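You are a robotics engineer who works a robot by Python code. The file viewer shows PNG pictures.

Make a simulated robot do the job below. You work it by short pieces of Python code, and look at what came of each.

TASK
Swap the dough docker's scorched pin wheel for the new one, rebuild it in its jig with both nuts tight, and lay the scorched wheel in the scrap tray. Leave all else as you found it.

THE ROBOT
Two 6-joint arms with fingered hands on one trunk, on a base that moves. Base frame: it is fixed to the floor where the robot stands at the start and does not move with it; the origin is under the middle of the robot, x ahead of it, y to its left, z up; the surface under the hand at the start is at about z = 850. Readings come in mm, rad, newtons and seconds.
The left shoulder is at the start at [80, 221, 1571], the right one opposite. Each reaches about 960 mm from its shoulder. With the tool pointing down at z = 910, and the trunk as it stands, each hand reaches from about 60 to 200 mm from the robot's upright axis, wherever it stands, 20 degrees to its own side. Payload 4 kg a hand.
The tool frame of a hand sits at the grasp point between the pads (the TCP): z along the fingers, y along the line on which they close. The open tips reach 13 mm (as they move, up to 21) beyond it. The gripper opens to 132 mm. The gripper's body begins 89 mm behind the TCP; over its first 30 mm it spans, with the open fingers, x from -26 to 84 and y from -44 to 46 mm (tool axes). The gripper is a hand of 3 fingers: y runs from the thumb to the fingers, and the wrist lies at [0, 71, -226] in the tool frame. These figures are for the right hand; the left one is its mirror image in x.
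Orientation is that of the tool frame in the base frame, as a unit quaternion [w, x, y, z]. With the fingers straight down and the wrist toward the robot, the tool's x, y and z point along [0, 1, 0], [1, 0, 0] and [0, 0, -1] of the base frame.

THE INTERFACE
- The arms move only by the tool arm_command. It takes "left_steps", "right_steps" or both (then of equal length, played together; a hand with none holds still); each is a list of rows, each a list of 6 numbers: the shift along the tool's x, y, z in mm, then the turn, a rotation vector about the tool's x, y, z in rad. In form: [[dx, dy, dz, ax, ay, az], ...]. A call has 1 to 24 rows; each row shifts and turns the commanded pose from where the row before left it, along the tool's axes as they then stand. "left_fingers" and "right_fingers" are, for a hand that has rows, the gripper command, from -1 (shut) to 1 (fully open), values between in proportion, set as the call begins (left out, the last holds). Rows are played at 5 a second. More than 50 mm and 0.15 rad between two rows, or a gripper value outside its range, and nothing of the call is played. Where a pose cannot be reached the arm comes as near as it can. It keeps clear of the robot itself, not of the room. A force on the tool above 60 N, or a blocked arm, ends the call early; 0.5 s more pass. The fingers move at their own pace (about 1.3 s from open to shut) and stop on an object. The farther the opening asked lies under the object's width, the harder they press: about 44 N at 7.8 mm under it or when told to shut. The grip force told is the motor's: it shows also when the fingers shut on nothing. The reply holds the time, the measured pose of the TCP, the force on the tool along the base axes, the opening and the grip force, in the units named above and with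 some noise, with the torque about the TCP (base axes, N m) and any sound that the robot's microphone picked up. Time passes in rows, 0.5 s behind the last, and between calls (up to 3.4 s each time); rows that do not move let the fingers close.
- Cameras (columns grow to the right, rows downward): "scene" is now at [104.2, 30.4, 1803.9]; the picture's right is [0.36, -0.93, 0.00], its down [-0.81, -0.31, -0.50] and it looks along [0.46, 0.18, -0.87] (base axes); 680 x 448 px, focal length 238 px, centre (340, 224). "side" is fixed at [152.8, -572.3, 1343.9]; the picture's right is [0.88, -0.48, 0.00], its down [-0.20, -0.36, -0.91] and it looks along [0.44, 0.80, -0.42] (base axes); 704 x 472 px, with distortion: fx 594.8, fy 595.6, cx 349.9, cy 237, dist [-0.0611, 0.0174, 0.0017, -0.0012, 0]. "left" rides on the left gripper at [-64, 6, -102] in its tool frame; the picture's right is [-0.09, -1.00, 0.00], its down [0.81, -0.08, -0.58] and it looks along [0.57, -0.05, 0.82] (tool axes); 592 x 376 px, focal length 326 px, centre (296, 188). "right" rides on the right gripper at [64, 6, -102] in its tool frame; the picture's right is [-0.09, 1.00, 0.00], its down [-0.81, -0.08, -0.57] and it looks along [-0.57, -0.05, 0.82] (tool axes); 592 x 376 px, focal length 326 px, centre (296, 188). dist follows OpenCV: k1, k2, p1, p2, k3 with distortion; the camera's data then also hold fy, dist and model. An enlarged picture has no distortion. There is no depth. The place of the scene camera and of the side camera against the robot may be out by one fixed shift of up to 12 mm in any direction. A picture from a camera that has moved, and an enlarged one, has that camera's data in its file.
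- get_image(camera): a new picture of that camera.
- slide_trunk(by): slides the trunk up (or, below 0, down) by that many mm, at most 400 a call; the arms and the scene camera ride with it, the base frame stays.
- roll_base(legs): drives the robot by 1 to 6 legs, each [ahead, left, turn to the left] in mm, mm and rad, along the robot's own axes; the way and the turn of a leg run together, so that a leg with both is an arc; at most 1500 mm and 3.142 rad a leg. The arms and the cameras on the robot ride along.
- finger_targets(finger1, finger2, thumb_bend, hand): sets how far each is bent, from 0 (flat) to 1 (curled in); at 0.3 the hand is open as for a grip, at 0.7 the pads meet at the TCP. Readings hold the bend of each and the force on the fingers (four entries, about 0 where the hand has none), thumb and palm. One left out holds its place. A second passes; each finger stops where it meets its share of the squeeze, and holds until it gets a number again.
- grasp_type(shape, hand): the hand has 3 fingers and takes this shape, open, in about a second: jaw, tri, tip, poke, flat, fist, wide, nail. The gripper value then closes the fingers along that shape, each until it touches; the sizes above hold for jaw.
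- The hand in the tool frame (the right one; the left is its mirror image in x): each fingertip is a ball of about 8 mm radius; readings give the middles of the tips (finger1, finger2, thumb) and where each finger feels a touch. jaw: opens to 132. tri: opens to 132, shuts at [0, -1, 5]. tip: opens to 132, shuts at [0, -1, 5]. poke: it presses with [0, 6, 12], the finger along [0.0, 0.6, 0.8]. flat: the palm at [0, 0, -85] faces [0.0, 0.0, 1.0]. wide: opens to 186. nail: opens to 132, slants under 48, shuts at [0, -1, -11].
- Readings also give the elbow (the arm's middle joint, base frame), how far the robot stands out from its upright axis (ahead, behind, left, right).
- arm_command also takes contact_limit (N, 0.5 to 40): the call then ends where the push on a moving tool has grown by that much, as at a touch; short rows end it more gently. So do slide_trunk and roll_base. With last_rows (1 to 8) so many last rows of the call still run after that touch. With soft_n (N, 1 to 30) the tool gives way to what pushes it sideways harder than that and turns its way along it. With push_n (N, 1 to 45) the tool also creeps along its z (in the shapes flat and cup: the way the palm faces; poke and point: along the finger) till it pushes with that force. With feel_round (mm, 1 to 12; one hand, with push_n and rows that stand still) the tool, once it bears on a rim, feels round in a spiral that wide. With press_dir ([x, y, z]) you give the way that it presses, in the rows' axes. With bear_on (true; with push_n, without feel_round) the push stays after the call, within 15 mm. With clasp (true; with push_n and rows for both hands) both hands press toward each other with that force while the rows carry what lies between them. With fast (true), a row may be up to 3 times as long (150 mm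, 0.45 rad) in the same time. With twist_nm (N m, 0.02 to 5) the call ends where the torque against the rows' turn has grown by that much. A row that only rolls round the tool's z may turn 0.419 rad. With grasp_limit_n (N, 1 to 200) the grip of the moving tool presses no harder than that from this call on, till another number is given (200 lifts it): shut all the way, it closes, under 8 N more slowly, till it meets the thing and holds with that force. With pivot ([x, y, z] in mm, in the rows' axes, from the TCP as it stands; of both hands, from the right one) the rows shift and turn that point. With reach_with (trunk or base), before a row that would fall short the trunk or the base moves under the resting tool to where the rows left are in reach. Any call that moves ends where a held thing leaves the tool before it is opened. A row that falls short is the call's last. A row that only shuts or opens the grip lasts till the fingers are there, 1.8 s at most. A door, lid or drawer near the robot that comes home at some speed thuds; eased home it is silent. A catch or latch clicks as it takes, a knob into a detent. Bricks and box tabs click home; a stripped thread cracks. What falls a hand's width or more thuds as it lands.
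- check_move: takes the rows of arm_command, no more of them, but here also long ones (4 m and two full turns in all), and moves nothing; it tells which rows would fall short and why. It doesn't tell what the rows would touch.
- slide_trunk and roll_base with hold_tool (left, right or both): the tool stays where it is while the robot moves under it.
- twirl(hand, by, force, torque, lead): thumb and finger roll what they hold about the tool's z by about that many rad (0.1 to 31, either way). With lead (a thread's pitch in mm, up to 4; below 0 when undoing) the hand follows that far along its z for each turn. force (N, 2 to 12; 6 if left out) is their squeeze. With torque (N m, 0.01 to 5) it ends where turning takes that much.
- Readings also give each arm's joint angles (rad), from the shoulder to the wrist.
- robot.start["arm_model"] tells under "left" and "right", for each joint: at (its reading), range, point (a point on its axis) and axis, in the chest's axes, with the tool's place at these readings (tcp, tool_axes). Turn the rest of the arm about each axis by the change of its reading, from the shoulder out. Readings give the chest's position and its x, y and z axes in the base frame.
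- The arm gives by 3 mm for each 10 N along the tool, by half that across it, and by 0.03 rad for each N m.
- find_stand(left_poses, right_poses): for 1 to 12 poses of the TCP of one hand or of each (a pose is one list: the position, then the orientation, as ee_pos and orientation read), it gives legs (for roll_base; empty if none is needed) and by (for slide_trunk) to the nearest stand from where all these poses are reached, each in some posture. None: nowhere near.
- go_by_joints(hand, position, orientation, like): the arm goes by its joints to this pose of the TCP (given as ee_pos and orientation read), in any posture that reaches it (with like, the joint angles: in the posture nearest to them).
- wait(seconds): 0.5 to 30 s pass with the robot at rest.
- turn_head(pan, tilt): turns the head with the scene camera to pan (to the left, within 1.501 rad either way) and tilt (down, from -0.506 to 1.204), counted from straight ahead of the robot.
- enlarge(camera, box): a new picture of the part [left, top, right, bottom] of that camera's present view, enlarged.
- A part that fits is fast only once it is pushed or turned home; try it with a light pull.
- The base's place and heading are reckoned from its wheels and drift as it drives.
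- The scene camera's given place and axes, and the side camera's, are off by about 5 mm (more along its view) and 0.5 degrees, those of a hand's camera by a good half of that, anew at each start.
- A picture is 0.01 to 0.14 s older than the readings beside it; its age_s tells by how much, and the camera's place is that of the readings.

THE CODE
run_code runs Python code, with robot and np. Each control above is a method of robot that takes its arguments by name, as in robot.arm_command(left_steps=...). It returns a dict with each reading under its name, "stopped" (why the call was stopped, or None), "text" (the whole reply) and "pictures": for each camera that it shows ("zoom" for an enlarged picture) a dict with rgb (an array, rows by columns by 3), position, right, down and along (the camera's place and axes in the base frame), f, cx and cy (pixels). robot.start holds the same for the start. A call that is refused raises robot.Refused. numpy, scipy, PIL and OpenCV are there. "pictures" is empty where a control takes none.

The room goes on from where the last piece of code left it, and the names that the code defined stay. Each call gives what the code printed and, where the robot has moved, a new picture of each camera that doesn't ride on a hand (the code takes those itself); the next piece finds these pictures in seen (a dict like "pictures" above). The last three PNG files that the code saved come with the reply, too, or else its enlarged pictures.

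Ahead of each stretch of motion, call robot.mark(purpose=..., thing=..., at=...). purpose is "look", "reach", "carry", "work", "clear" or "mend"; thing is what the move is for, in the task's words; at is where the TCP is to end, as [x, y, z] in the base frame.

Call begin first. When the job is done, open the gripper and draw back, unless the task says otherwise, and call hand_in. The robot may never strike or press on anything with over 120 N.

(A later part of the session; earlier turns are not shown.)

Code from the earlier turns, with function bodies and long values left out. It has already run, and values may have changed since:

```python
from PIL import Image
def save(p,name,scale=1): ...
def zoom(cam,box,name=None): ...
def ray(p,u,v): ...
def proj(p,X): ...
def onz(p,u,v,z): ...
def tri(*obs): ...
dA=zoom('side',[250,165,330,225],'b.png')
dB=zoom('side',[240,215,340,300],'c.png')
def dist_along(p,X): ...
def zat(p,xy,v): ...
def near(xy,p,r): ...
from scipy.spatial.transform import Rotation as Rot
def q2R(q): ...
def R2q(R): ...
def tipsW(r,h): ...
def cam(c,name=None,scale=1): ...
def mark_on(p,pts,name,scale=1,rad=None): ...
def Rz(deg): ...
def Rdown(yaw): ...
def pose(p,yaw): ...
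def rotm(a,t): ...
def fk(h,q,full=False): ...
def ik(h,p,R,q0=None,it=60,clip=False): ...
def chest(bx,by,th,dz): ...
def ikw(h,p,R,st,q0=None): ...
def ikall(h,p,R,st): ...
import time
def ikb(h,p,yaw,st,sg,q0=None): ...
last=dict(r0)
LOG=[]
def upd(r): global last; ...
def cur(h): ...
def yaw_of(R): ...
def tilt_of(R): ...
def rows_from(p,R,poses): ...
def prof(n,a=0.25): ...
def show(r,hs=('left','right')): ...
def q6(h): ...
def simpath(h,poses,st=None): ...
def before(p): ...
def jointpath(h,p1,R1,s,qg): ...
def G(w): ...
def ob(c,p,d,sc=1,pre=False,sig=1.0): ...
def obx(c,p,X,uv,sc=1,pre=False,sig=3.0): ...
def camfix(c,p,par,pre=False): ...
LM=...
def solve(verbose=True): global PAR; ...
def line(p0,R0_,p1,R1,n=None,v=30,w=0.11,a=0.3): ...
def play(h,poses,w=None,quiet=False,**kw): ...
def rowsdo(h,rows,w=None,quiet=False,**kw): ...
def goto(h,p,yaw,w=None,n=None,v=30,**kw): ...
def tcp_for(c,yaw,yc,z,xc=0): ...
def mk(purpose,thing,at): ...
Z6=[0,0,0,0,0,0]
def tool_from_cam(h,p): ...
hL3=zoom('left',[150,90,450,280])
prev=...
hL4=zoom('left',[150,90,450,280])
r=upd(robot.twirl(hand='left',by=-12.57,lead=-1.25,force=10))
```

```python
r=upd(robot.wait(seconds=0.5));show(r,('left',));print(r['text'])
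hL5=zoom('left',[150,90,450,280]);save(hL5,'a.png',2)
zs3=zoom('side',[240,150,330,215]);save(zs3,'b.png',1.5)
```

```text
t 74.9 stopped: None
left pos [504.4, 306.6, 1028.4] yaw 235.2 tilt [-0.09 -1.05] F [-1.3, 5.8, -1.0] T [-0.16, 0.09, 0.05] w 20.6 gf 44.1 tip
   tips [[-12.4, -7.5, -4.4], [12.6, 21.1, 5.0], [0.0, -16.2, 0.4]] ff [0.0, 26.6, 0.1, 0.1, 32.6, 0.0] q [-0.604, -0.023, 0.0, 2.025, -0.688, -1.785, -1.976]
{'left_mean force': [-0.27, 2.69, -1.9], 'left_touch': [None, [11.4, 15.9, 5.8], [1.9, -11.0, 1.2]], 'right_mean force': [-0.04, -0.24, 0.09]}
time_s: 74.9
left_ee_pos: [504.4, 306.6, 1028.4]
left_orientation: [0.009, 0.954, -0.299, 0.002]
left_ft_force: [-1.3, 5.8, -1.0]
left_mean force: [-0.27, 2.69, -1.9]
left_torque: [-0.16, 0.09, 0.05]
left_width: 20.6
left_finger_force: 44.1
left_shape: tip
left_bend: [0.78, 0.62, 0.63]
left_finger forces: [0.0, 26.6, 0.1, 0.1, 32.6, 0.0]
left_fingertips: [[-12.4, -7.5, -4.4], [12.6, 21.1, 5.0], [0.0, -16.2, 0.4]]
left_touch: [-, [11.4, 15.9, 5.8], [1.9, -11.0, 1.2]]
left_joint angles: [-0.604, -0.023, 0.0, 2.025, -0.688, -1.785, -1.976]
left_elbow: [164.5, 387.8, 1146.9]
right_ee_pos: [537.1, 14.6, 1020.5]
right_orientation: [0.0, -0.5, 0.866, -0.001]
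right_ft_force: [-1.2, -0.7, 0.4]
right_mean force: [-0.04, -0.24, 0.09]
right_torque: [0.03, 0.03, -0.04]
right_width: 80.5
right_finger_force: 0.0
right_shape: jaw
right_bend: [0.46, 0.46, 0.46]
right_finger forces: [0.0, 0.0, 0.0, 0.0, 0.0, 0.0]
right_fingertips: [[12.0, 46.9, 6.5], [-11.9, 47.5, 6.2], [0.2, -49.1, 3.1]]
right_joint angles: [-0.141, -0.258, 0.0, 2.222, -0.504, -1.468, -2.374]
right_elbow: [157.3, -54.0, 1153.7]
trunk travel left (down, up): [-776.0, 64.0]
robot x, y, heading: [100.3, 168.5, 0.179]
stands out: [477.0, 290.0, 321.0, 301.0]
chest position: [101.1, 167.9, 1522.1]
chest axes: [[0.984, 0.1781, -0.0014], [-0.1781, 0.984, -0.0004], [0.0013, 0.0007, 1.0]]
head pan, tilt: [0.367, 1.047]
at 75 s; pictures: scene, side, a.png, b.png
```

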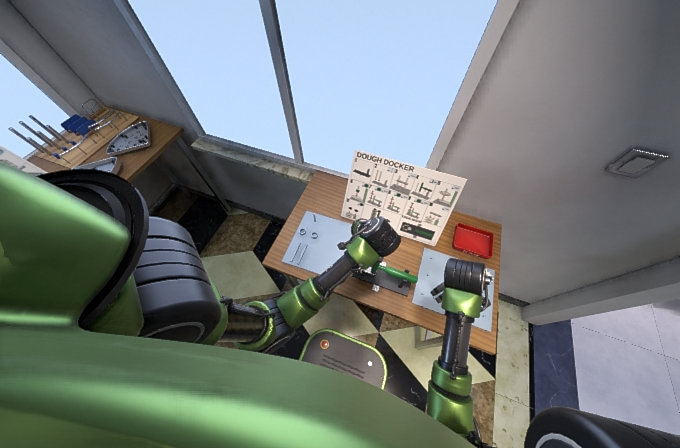

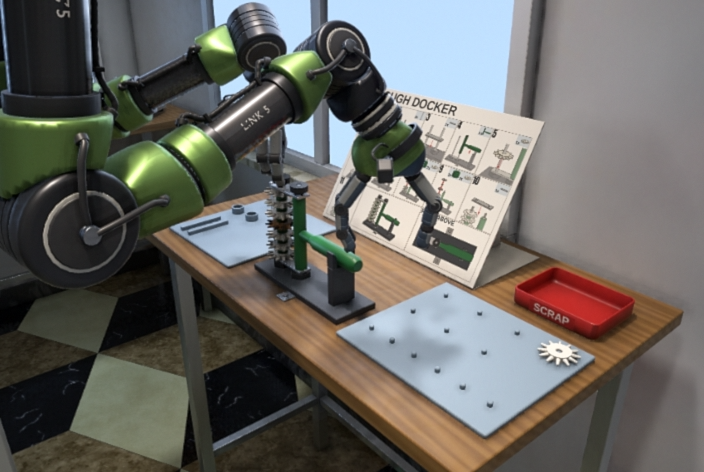

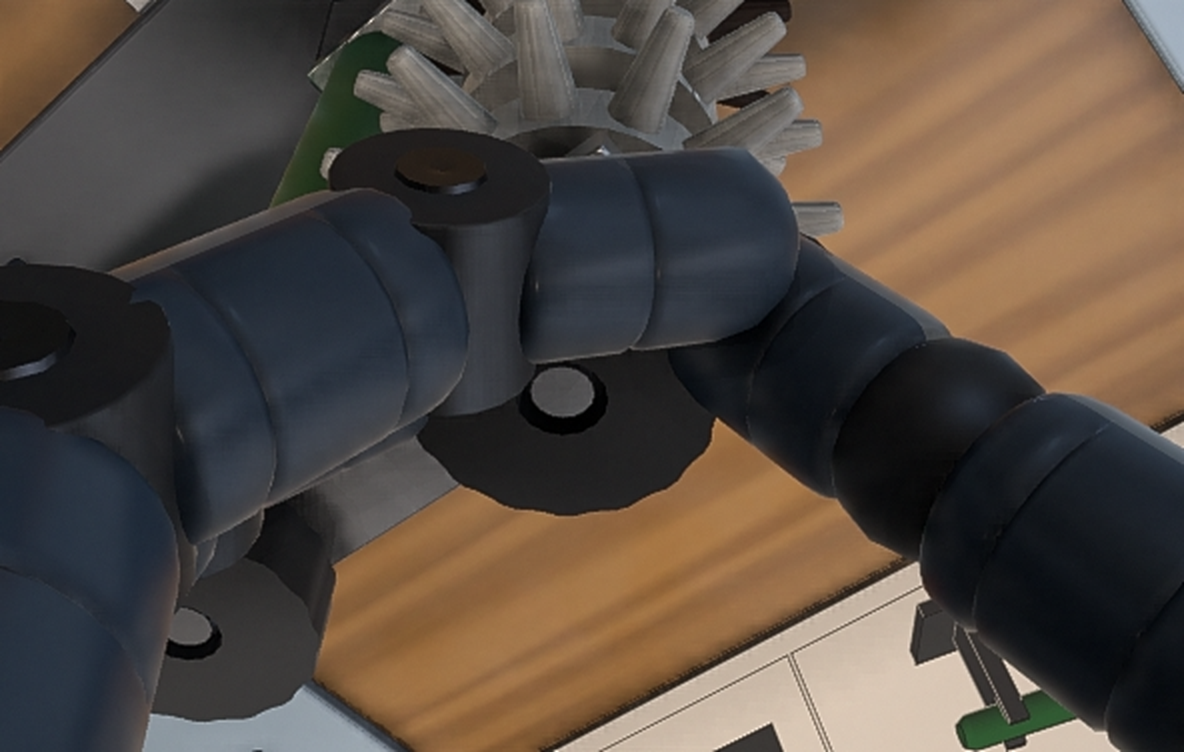

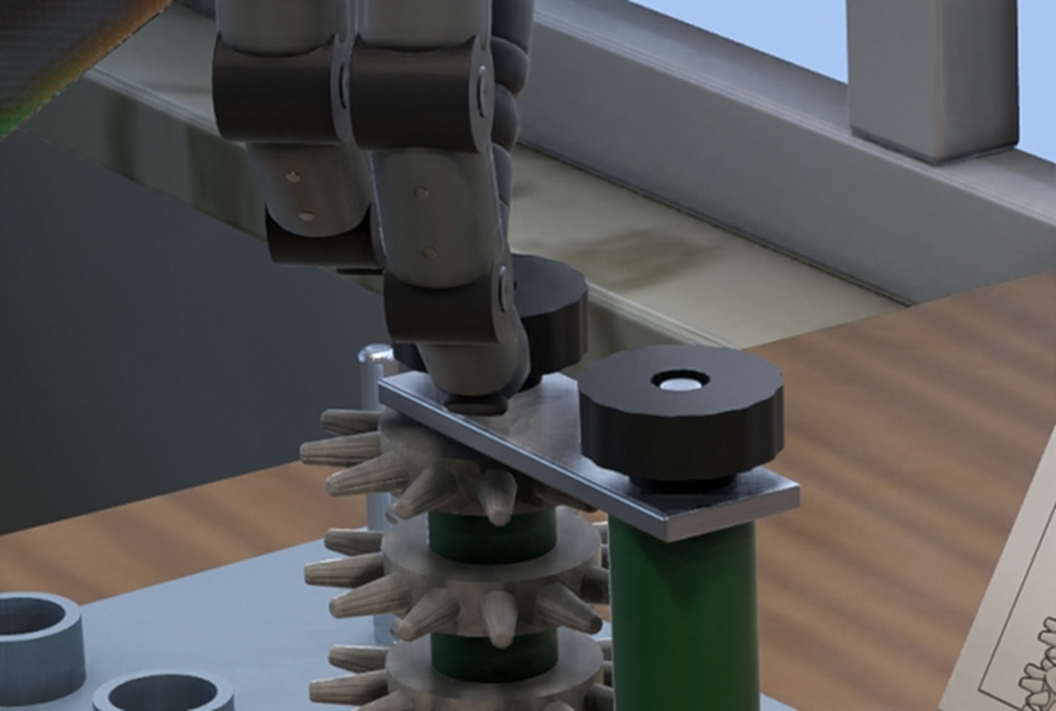

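```python
dB2=zoom('side',[240,215,340,300]);dA2=zoom('side',[250,165,330,225])
Image.fromarray(np.hstack([dB['rgb'],dB2['rgb']]).astype(np.uint8)).save('a.png')
Image.fromarray(np.hstack([dA['rgb'],dA2['rgb']]).astype(np.uint8)).save('b.png')
p=cam('left','c.png',2)
```

```text
at 75 s; pictures: a.png, b.png, c.png
```

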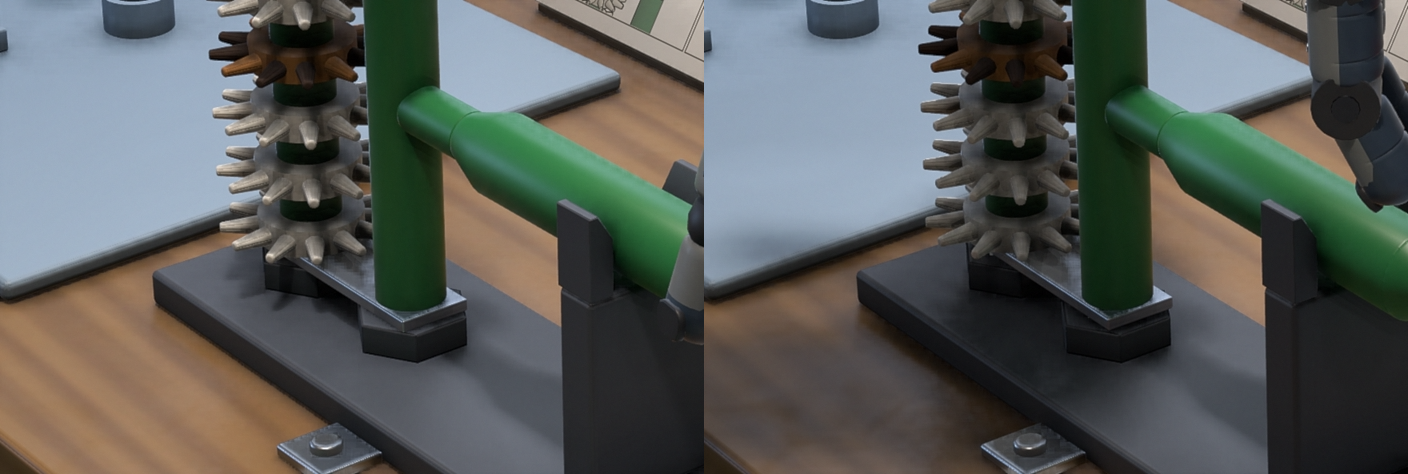

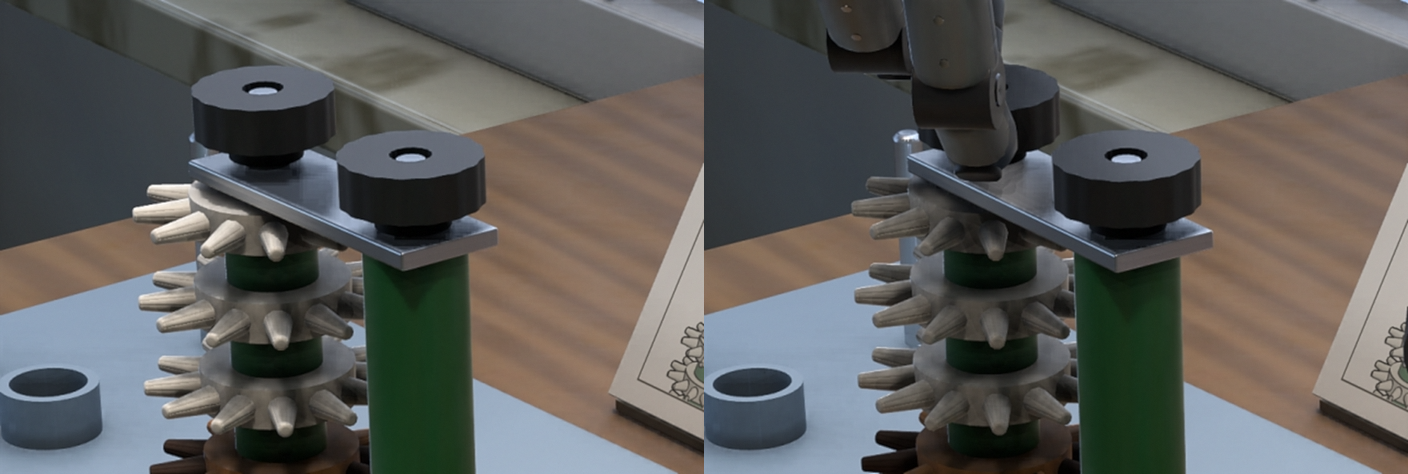

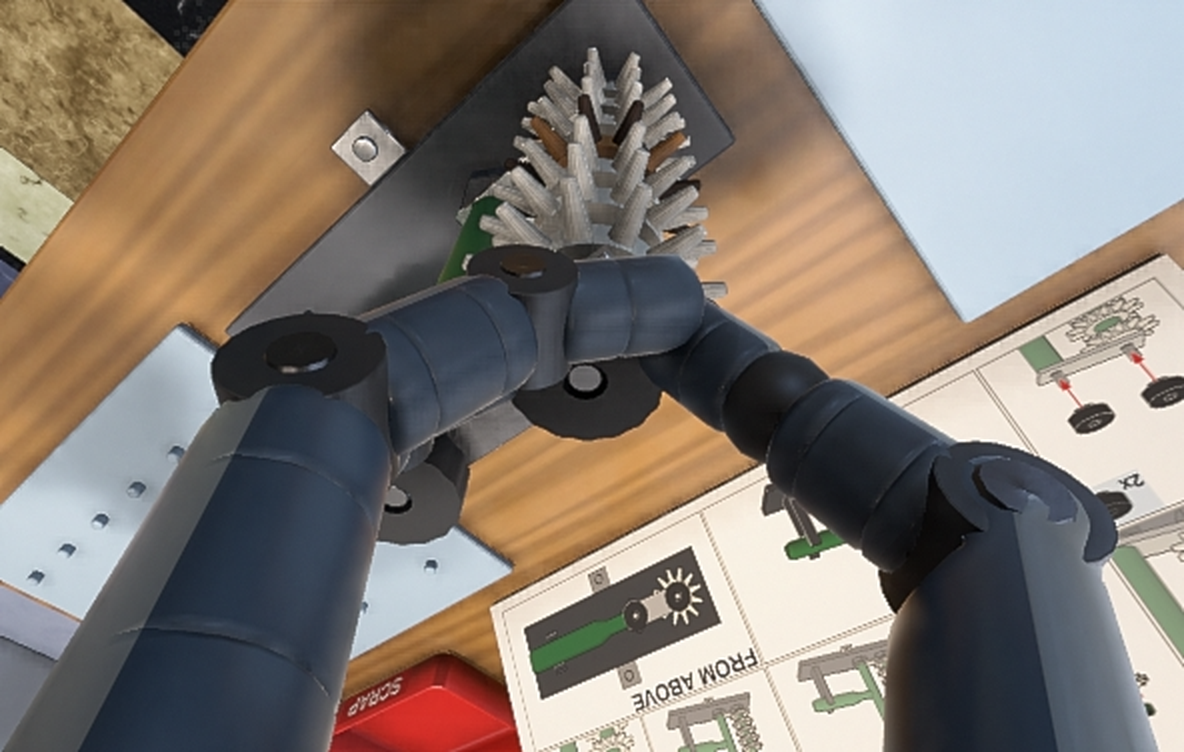

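```python
def yaw_range(h,p,st,y0,q0,mg=0.04):
    c,Rc=chest(*st);out=[]
    for d in (-1,1):
        q=np.array(q0,float);y=y0;ok=None
        while abs(y-y0)<300:
            q,e,mar=ik(h,Rc.T@(np.array(p)-c),Rc.T@Rdown(y),q)
            if e>1e-3 or mar.min()<mg: break
            ok=y;y+=5*d
        out.append((ok,int(mar.argmin())))
    return out
for st in [(100,168.5,0.177,-50),(100,168.5,0.177,15),(0,168.5,0.177,15),(-80,168.5,0.177,15),(-150,168.5,0.177,15)]:
    for h,y0 in (('left',215),('right',180)):
        for nm in 'AB':
            p=np.r_[LM[nm][:2],1030]
            print(st,h,nm,yaw_range(h,p,st,y0,[0,0.3,1.5,-0.5,-1.2,-2.3]))
```

```text
(100, 168.5, 0.177, -50) left A [(175, 5), (250, 4)]
(100, 168.5, 0.177, -50) left B [(170, 5), (245, 4)]
(100, 168.5, 0.177, -50) right A [(140, 4), (220, 5)]
(100, 168.5, 0.177, -50) right B [(135, 4), (210, 5)]
(100, 168.5, 0.177, 15) left A [(175, 5), (265, 4)]
(100, 168.5, 0.177, 15) left B [(170, 5), (255, 4)]
(100, 168.5, 0.177, 15) right A [(125, 4), (220, 5)]
(100, 168.5, 0.177, 15) right B [(125, 4), (215, 5)]
(0, 168.5, 0.177, 15) left A [(180, 5), (275, 4)]
(0, 168.5, 0.177, 15) left B [(175, 5), (270, 4)]
(0, 168.5, 0.177, 15) right A [(110, 4), (210, 5)]
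(0, 168.5, 0.177, 15) right B [(105, 4), (205, 5)]
(-80, 168.5, 0.177, 15) left A [(180, 5), (295, 4)]
(-80, 168.5, 0.177, 15) left B [(175, 5), (315, 4)]
(-80, 168.5, 0.177, 15) right A [(75, 2), (205, 5)]
(-80, 168.5, 0.177, 15) right B [(85, 4), (200, 5)]
(-150, 168.5, 0.177, 15) left A [(180, 5), (265, 2)]
(-150, 168.5, 0.177, 15) left B [(175, 5), (245, 2)]
(-150, 168.5, 0.177, 15) right A [(125, 2), (200, 5)]
(-150, 168.5, 0.177, 15) right B [(105, 2), (195, 5)]
at 75 s; pictures: none, as the robot has not moved
```

```python
t0=time.time()
mk('mend','thumb nut on the wheel axle',[508,305,1041])
r=upd(robot.finger_targets(finger2=0.57,thumb_bend=0.57,hand='left'));show(r,('left',))
p0,R_=cur('left')
r=play('left',line(p0,R_,p0+[-1,0,13],Rdown(235),n=3))
print('wall',time.time()-t0)
dA3=zoom('side',[250,165,330,225])
Image.fromarray(np.hstack([dA['rgb'],dA3['rgb']]).astype(np.uint8)).save('b.png')
hL6=zoom('left',[150,90,450,280]);save(hL6,'a.png',2)
```

```text
t 76.3 stopped: None
left pos [504.7, 303.4, 1029.4] yaw 235.1 tilt [ 0.05 -0.98] F [-0.1, -0.3, 0.1] T [-0.01, 0.01, 0.01] w 9.7 gf 0.2 fingers
   tips [[-11.8, -15.0, -9.0], [11.4, 31.1, 4.7], [0.2, -31.7, 3.5]] ff [0.0, 0.0, 0.0, 0.0, 0.0, 0.1] q [-0.606, -0.021, 0.0, 2.023, -0.688, -1.785, -1.974]
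{'left_mean force': [-0.24, 1.25, -0.25], 'right_mean force': [0.09, -0.06, 0.17]}
t 77.3 stopped: None
left pos [504.0, 304.3, 1040.4] yaw 235.3 tilt [ 0.11 -0.03] F [-0.2, 0.8, -0.1] T [-0.03, 0.02, -0.02] w 9.7 gf 0.0 fingers
   tips [[-11.8, -15.0, -9.0], [11.4, 31.1, 4.7], [0.2, -31.7, 3.5]] ff [0.0, 0.0, 0.0, 0.0, 0.0, 0.1] q [-0.618, -0.01, 0.0, 2.046, -0.714, -1.819, -1.997]
{"left joints allow a turn about the tool's z of": [1.047, -0.175]}
wall 8.749339818954468
at 77 s; pictures: scene, side, b.png, a.png
```

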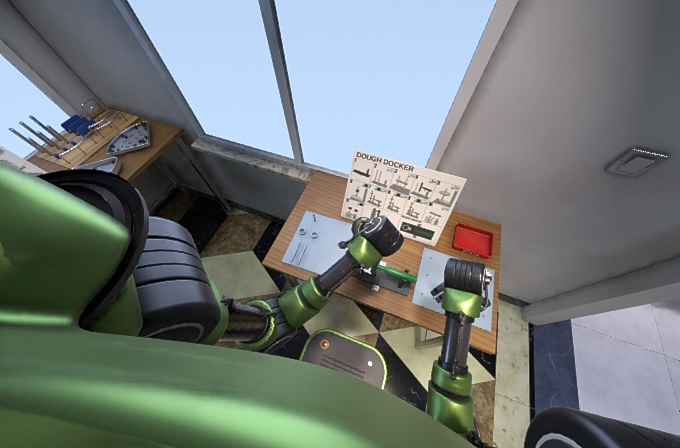

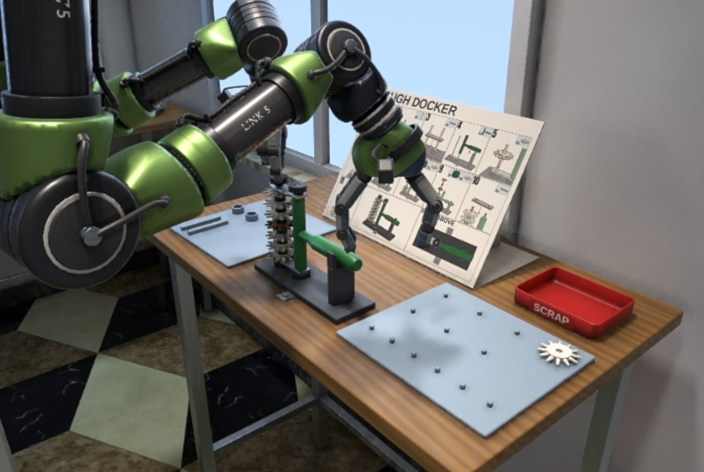

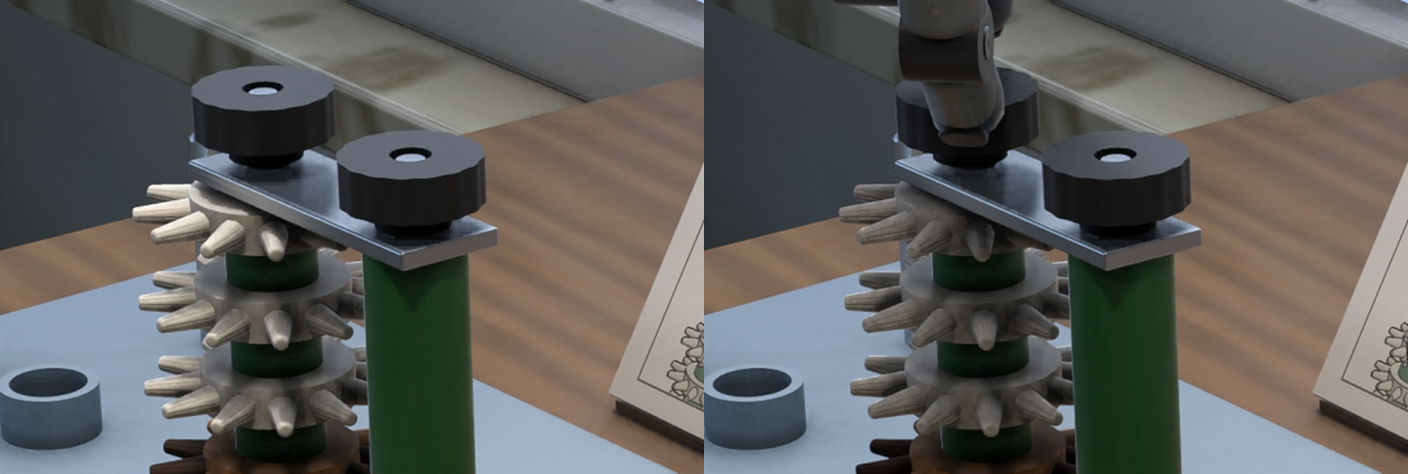

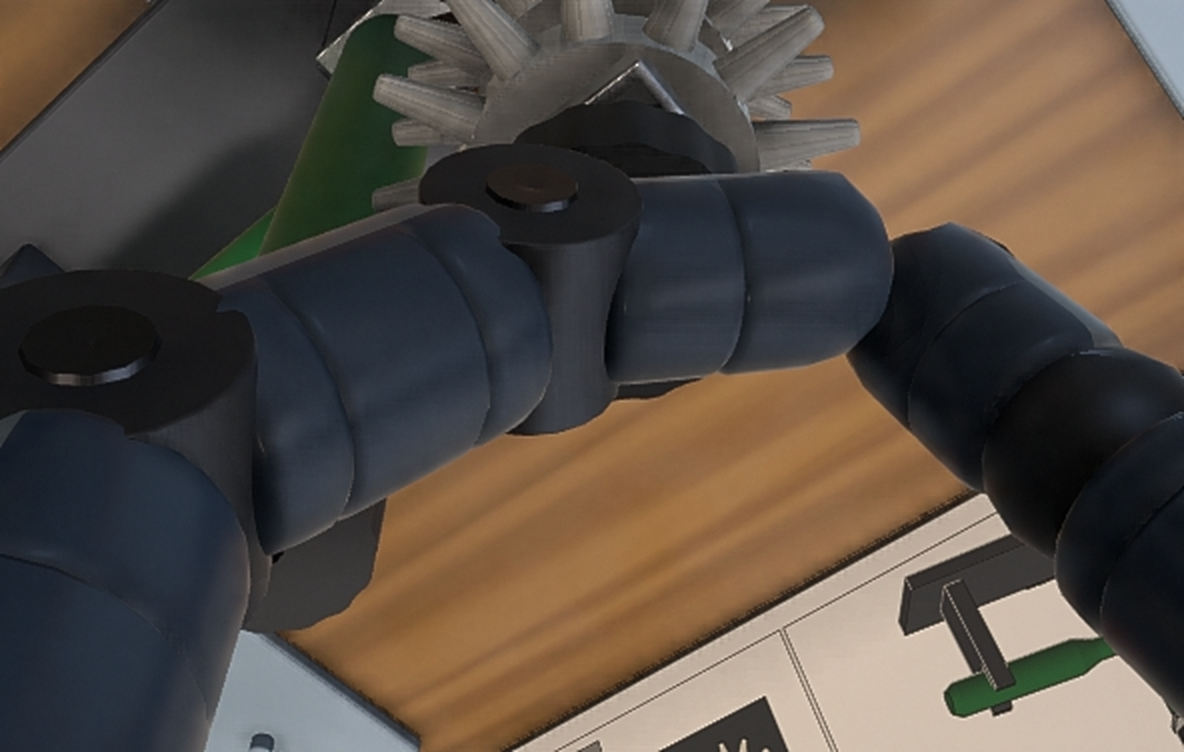

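```python
CMD={h:cur(h) for h in ('left','right')}
def applyrows(p,R,rows,pivot=None):
    pv=np.zeros(3) if pivot is None else np.array(pivot,float)
    c=p+R@pv
    for r_ in rows:
        c=c+R@np.array(r_[:3],float);R=R@Rot.from_rotvec(r_[3:]).as_matrix()
    return c-R@pv,R
def blend(h,k):
    p,R=CMD[h];pm,Rm=cur(h)
    CMD[h]=(p+k*(pm-p),Rot.from_rotvec(k*Rot.from_matrix(Rm@R.T).as_rotvec()).as_matrix()@R)
def rowsdo(h,rows,w=None,quiet=False,k=0.4,**kw):
    a={h+'_steps':[[float(x) for x in r_] for r_ in rows]}
    if w is not None: a[h+'_fingers']=G(w)
    if 'pivot' in kw: kw['pivot']=[float(x) for x in kw['pivot']]
    r=upd(robot.arm_command(**a,**kw))
    CMD[h]=applyrows(*CMD[h],rows,kw.get('pivot'))
    err=cur(h)[0]-CMD[h][0]
    if r['stopped'] or 'push_n' in kw or 'soft_n' in kw: CMD[h]=cur(h)
    else: blend(h,k)
    if not quiet: show(r,(h,));print('   err',err)
    return r
def play(h,poses,w=None,**kw): return rowsdo(h,rows_from(*CMD[h],poses),w,**kw)
def goto(h,p,yaw,w=None,n=None,v=30,**kw):
    R=Rdown(yaw) if np.isscalar(yaw) else yaw
    return play(h,line(*CMD[h],p,R,n=n,v=v),w,**kw)
cA=np.array([508.6,305.5]);PV=np.array([0,2.7,0])
p=tcp_for(cA,180,2.7,1025.5)
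mk('mend','thumb nut on the wheel axle',p)
p0,R_=CMD['left'];s_=prof(9,0.25)
poses=[]
for a in s_:
    b=max(0,(a-0.55)/0.45);b=b*b*(3-2*b)
    poses.append((np.r_[p0[:2]+(p[:2]-p0[:2])*min(1,a*1.3),p0[2]+(p[2]-p0[2])*b],Rdown(235-55*a)))
r=play('left',poses,w=42)
hL7=zoom('left',[150,90,450,280]);save(hL7,'a.png',2)
```

```text
t 79.6 stopped: None
left pos [511.0, 306.0, 1027.1] yaw 179.5 tilt [-0.24  0.24] F [-0.3, 0.3, 0.2] T [0.03, 0.01, 0.0] w 43.0 gf 0.1 tip
   tips [[-11.6, 29.5, 5.5], [12.0, 29.5, 4.7], [0.2, -29.9, 4.2]] ff [0.0, 0.1, 0.0, 0.0, 0.0, 0.0] q [-0.475, -0.133, 0.0, 2.129, -0.19, -1.326, -2.873]
{"left joints allow a turn about the tool's z of": [0.0, -1.222]}
   err [-0.3  0.5  1.6]
at 80 s; pictures: scene, side, a.png
```

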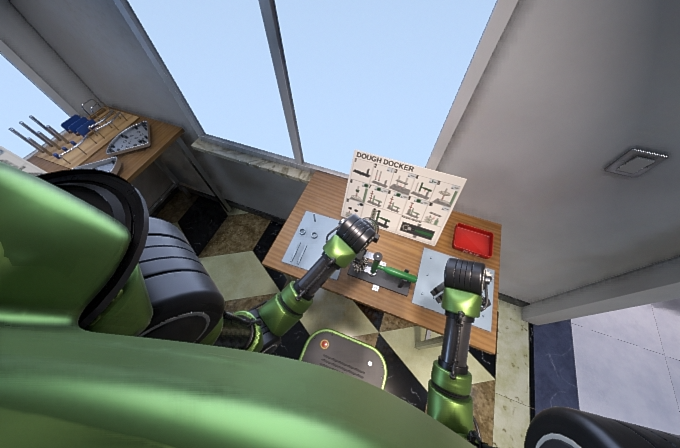

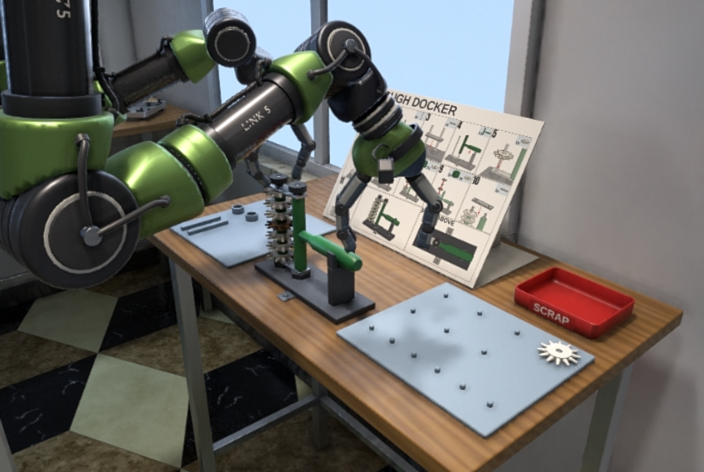

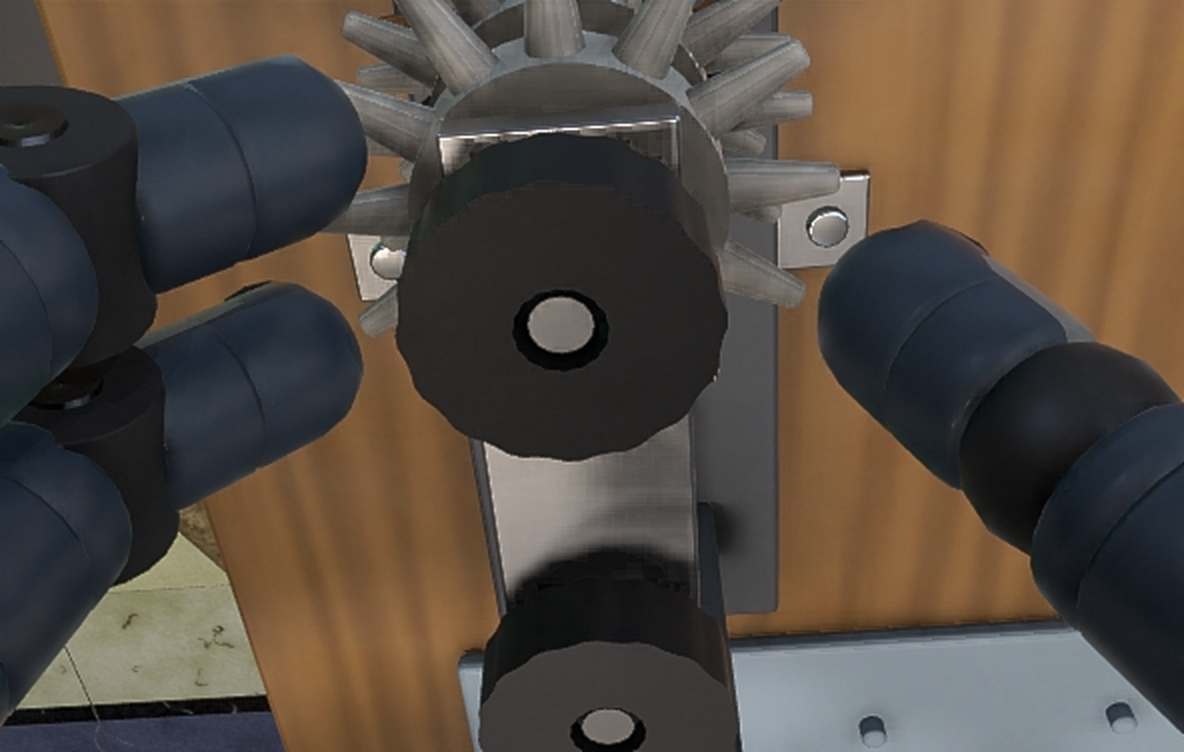

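```python
mk('work','thumb nut on the wheel axle',cur('left')[0])
r=rowsdo('left',[[0,0,0.8,0,0,0],Z6],w=0)
for i in range(7):
    r=rowsdo('left',[[0,0,0,0,0,-0.07]]*2,pivot=PV,quiet=True,k=0.1)
    print(r['time_s'],r['stopped'],r['left_ee_pos'],'yaw %.2f'%yaw_of(cur('left')[1]),'cmd %.2f'%yaw_of(CMD['left'][1]),r['left_torque'],r['left_ft_force'],r['left_fingertips'],[(k,r[k]) for k in r if 'sound' in k or 'heard' in k])
    if r['stopped'] or abs(r['left_torque'][2])>1.2: break
hL8=zoom('left',[150,90,450,280]);save(hL8,'a.png',2)
```

```text
t 81.9 stopped: None
left pos [512.0, 305.7, 1025.0] yaw 179.5 tilt [-0.4   0.08] F [0.2, -0.5, 0.3] T [0.0, 0.12, -0.04] w 24.6 gf 30.8 tip
   tips [[-11.9, 15.4, 4.6], [11.8, 17.8, 4.2], [-0.1, -18.8, 1.5]] ff [12.9, 15.0, 0.0, 0.1, 25.7, 0.0] q [-0.476, -0.131, 0.0, 2.124, -0.19, -1.325, -2.869]
{'left_touch': [[-8.7, 11.9, 3.6], [9.4, 13.8, 4.2], [-1.2, -13.4, 1.4]], "left joints allow a turn about the tool's z of": [0.0, -1.222]}
   err [ 0.82 -0.   -0.34]
82.8 None [511.6, 305.6, 1025.1] yaw 187.70 cmd 187.71 [-0.01, 0.09, -0.11] [-2.2, -0.5, 0.4] [[-11.9, 15.4, 4.6], [11.8, 17.8, 4.2], [-0.1, -18.8, 1.5]] []
83.9 None [511.6, 305.6, 1025.4] yaw 195.69 cmd 195.73 [-0.06, 0.13, -0.06] [-0.6, 0.9, 0.1] [[-11.9, 12.8, 2.2], [12.4, 19.2, 4.5], [-0.9, -18.5, 2.0]] []
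85.0 None [510.7, 305.9, 1025.6] yaw 203.41 cmd 203.71 [-0.03, 0.06, -0.26] [-2.4, 1.8, -0.1] [[-11.6, 11.1, 3.0], [12.2, 18.9, 5.0], [-0.9, -18.5, 2.0]] []
85.9 None [511.1, 306.0, 1025.7] yaw 211.33 cmd 211.70 [-0.09, 0.07, -0.31] [-1.2, 0.4, -0.6] [[-11.6, 11.1, 3.0], [12.4, 19.7, 4.8], [-0.9, -18.5, 2.0]] []
86.8 None [511.2, 306.1, 1025.8] yaw 219.43 cmd 219.69 [-0.07, 0.06, -0.2] [-1.6, -0.1, -0.9] [[-11.6, 11.1, 3.0], [12.4, 19.7, 4.8], [-0.9, -18.5, 2.0]] []
87.5 None [510.8, 307.3, 1026.9] yaw 227.55 cmd 227.69 [-0.1, 0.03, -0.05] [-1.4, -0.4, -1.2] [[-11.6, 11.1, 3.0], [11.9, 19.1, 5.2], [-0.9, -18.5, 2.0]] []
88.5 None [508.9, 307.3, 1024.2] yaw 235.81 cmd 235.73 [-0.07, 0.0, -0.01] [-0.7, -0.3, 0.3] [[-11.6, 11.1, 3.0], [11.4, 19.2, 4.1], [-0.9, -18.5, 2.0]] []
at 89 s; pictures: scene, side, a.png
```

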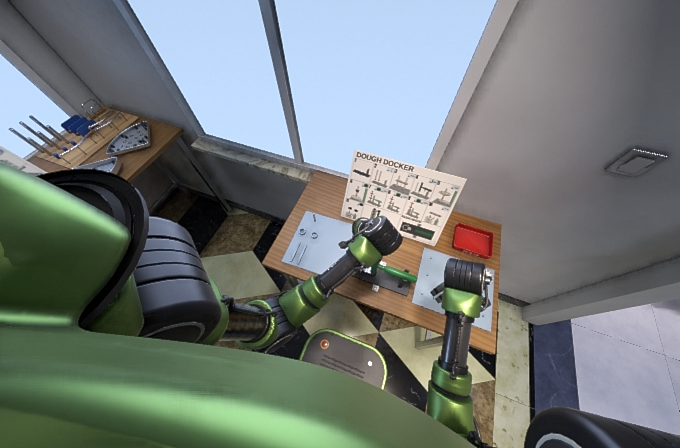

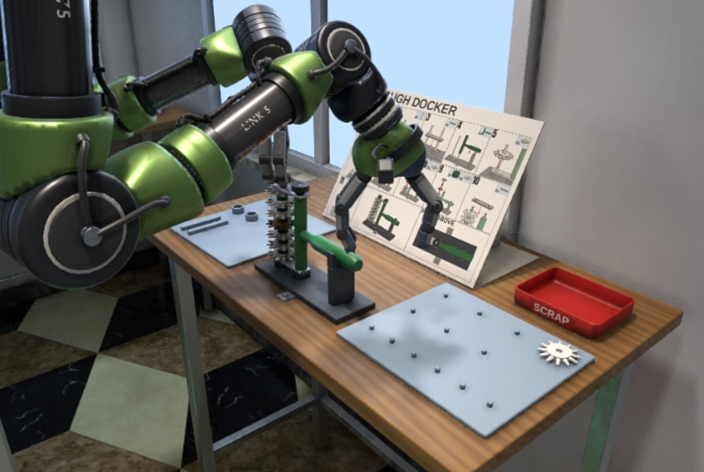

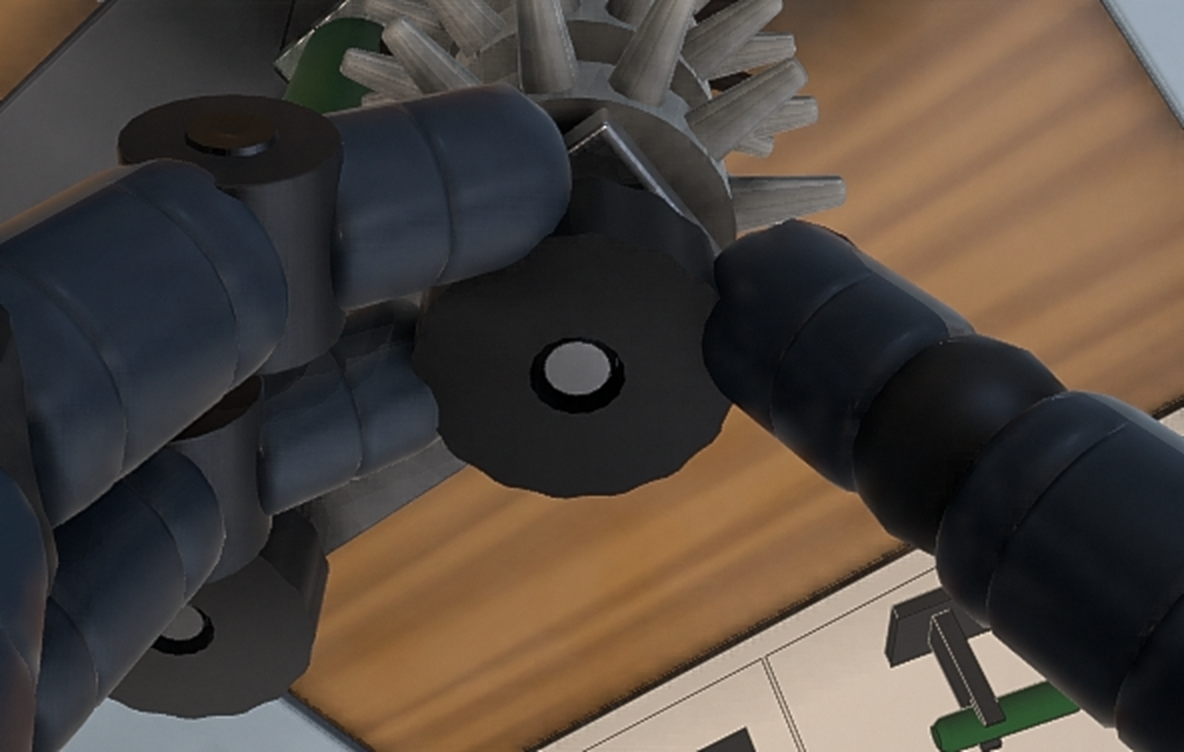

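```python
def smooth(x): x=np.clip(x,0,1);return x*x*(3-2*x)
YS=205;RO=11.5
TH=np.array([0,-66.3,3.5])
def thumb_pose(c,ang,ztip,yaw=YS,ro=RO):
    t=np.array([c[0]+ro*np.cos(ang),c[1]+ro*np.sin(ang),ztip+8]);return t-Rdown(yaw)@TH
ANG=np.radians(25)
p=thumb_pose(cA,ANG,1026.3+5)
p0,R_=CMD['left'];y0=yaw_of(R_);n=9;poses=[]
for i in range(1,n+1):
    t=i/n;a=smooth((t-0.25)/0.75);b=smooth(t/0.5)
    poses.append((np.r_[p0[:2]+(p[:2]-p0[:2])*a,p0[2]+(p[2]+2*np.sin(np.pi*t)-p0[2])*b],Rdown(y0+(YS-y0)*a)))
print(robot.check_move(left_steps=rows_from(*CMD['left'],poses))['text'])
mk('reach','thumb nut on the wheel axle',p)
r=play('left',poses,w=115)
print(tipsW(last,'left')[2],tipsW(last,'left')[2][:2]-cA)
dA4=zoom('side',[250,165,330,225]);save(dA4,'b.png',1.5)
hL9=cam('left','a.png',2)
```

```text
every row is in reach
left fingertips at the last pose, as now bent (base frame): [[443.0, 289.0, 1040.0], [446.0, 264.0, 1039.0], [475.0, 290.0, 1041.0]]
t 91.2 stopped: None
left pos [460.0, 283.8, 1045.6] yaw 205.1 tilt [0.12 0.19] F [0.6, -0.6, -0.1] T [0.0, -0.01, 0.02] w 116.1 gf 0.1 tip
   tips [[-11.4, 65.2, 6.3], [11.9, 65.3, 6.0], [-0.3, -65.6, 3.9]] ff [0.0, 0.0, 0.0, 0.0, 0.0, 0.1] q [-0.698, -0.173, 0.0, 2.222, -0.555, -1.593, -2.33]
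{"left joints allow a turn about the tool's z of": [0.524, -0.698]}
   err [1.07 1.46 2.8 ]
[ 519.3   311.88 1041.92] [10.7   6.38]
at 91 s; pictures: scene, side, b.png, a.png
```

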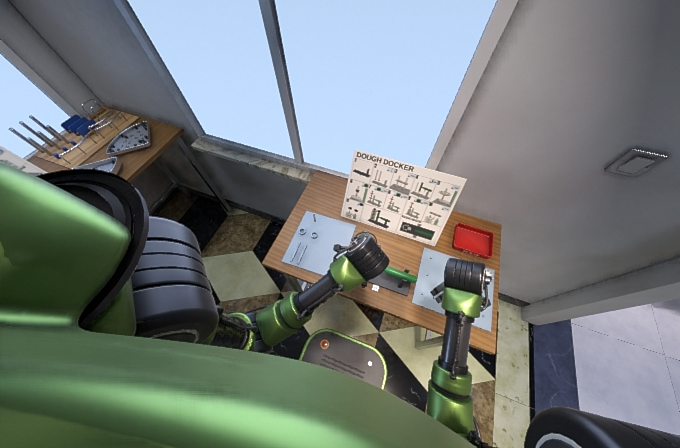

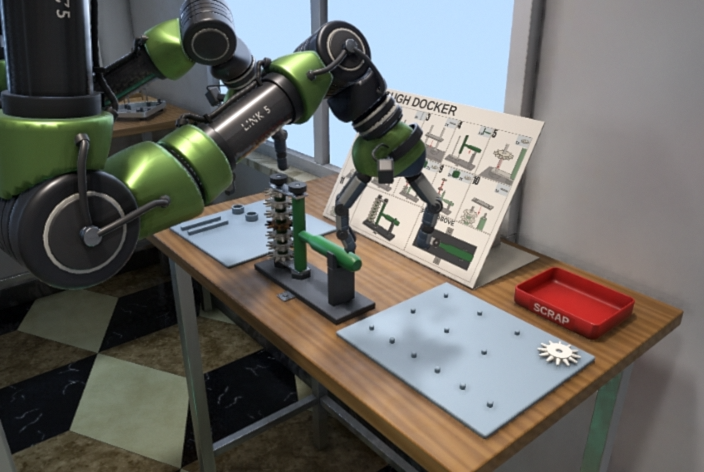

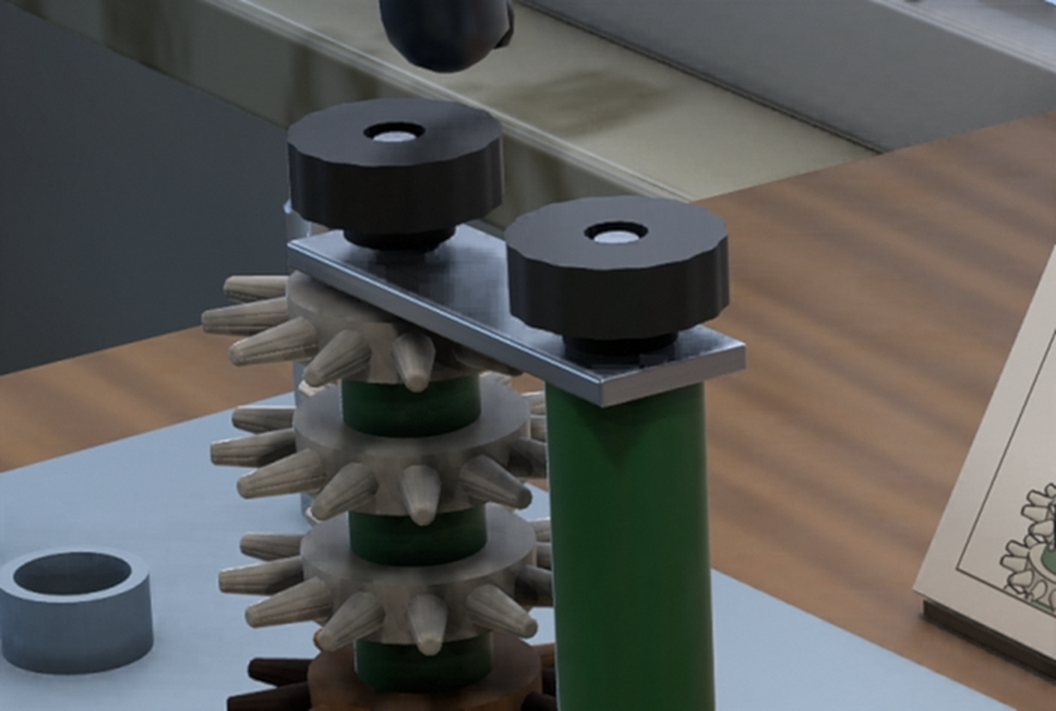

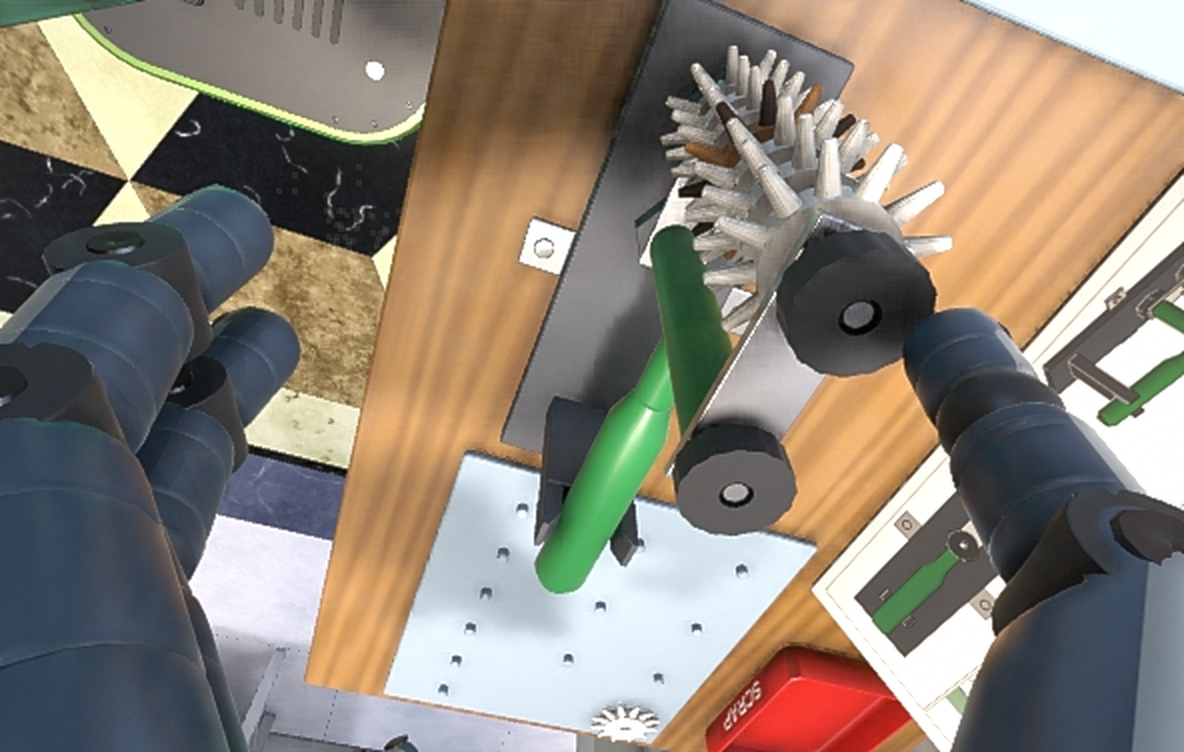

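```python
TH=np.array([0,-65.7,3.8])
mk('work','thumb nut on the wheel axle',thumb_pose(cA,ANG,1028))
p=thumb_pose(cA,ANG,1026.3+1.0)
r=play('left',line(*CMD['left'],p,Rdown(YS),n=2)+[(p,Rdown(YS))]*3,push_n=4)
t=tipsW(last,'left')[2];print('thumb',t,t[:2]-cA,last['chest position'])
dA5=zoom('side',[250,165,330,225]);save(dA5,'b.png',1.5)
```

```text
t 92.5 stopped: None
left pos [460.6, 282.3, 1037.1] yaw 205.1 tilt [0.54 0.2 ] F [-0.5, 0.1, 2.0] T [0.08, -0.21, -0.01] w 115.4 gf 0.1 tip
   tips [[-11.4, 65.2, 6.3], [11.9, 65.3, 6.0], [-0.3, -65.6, 3.9]] ff [0.0, 0.0, 0.1, 0.1, 3.1, 0.0] q [-0.702, -0.183, 0.0, 2.204, -0.562, -1.566, -2.311]
{'left_mean force': [0.09, -0.12, 3.11], 'left_touch': [None, None, [-0.1, -66.8, 11.2]], 'right_mean force': [-0.36, -0.28, -0.22], "left joints allow a turn about the tool's z of": [0.524, -0.698]}
   err [ 1.12 -0.29 -2.  ]
thumb [ 519.93  310.38 1033.85] [11.33  4.88] [100.1, 166.7, 1523.0]
at 93 s; pictures: scene, side, b.png
```

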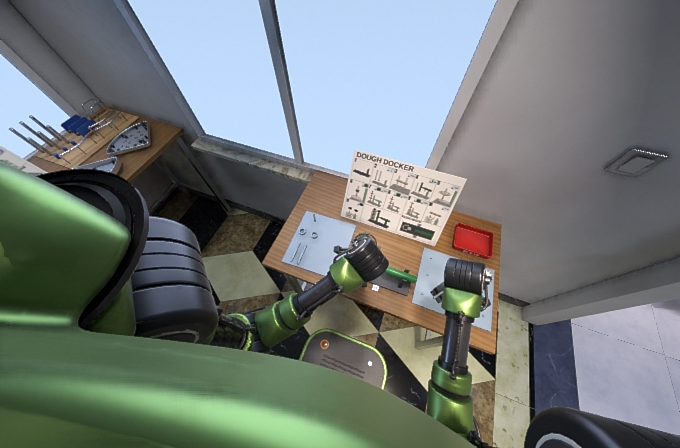

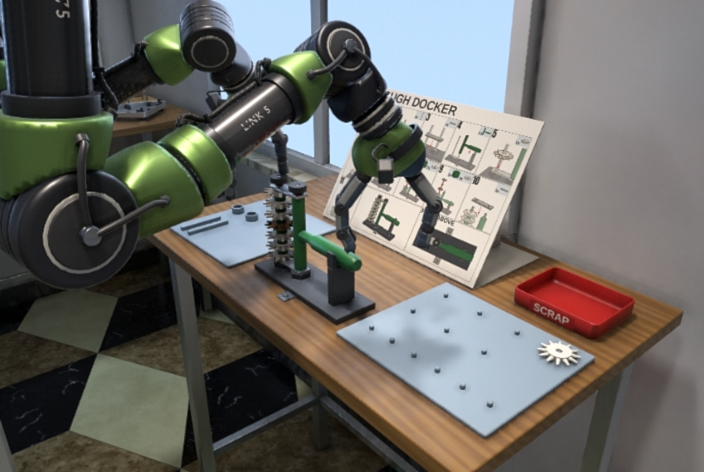

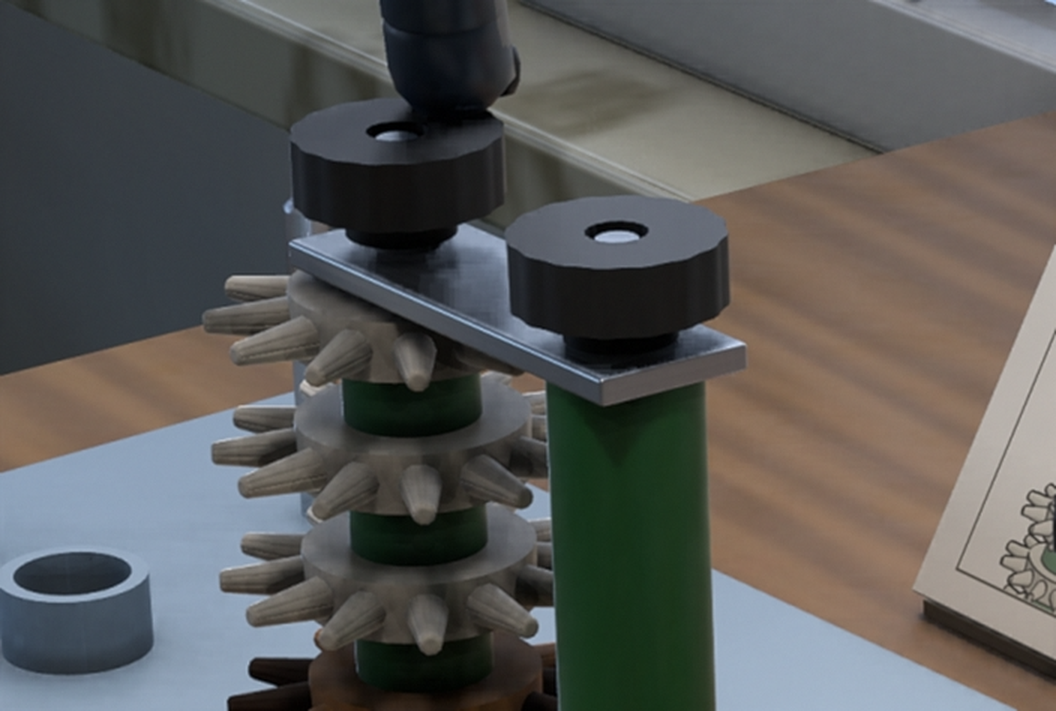

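```python
def touchpt(h='left'):
    p,R=cur(h);return p+R@np.array([0,-66.3,11.2])
def orbit(c,turns,n=24,ro=11.0,push=4,quiet=True,**kw):
    t=touchpt();a0=np.arctan2(t[1]-c[1],t[0]-c[0]);R=cur('left')[1]
    pts=[t[:2]]+[c+ro*np.array([np.cos(a),np.sin(a)]) for a in a0+2*np.pi*turns*np.arange(1,n+1)/n]
    rows=[]
    for a,b in zip(pts[:-1],pts[1:]):
        d=R.T@np.r_[b-a,0];rows.append([d[0],d[1],0,0,0,0])
    r=rowsdo('left',rows,push_n=push,quiet=quiet,**kw)
    t=touchpt();print('t',r['time_s'],r['stopped'],'touch',t,'r %.1f ang %.0f'%(np.linalg.norm(t[:2]-c),np.degrees(np.arctan2(t[1]-c[1],t[0]-c[0]))),'F',r['left_ft_force'],r['left_finger forces'][4],r.get('left_touch'),'tilt',tilt_of(cur('left')[1]),[(k,r[k]) for k in r if 'sound' in k or 'heard' in k])
    return r
mk('work','thumb nut on the wheel axle',cur('left')[0]+[0,0,2])
r=orbit(cA,2)
dA6=zoom('side',[250,165,330,225]);save(dA6,'b.png',1.5)
hL9=zoom('left',[330,80,560,230]);save(hL9,'a.png',2)
```

```text
t 97.8 None touch [ 518.13  307.36 1026.46] r 9.7 ang 11 F [0.8, -0.9, 3.8] 3.5 [None, None, [-0.9, -67.5, 10.5]] tilt [0.54 0.2 ] []
at 98 s; pictures: scene, side, b.png, a.png
```

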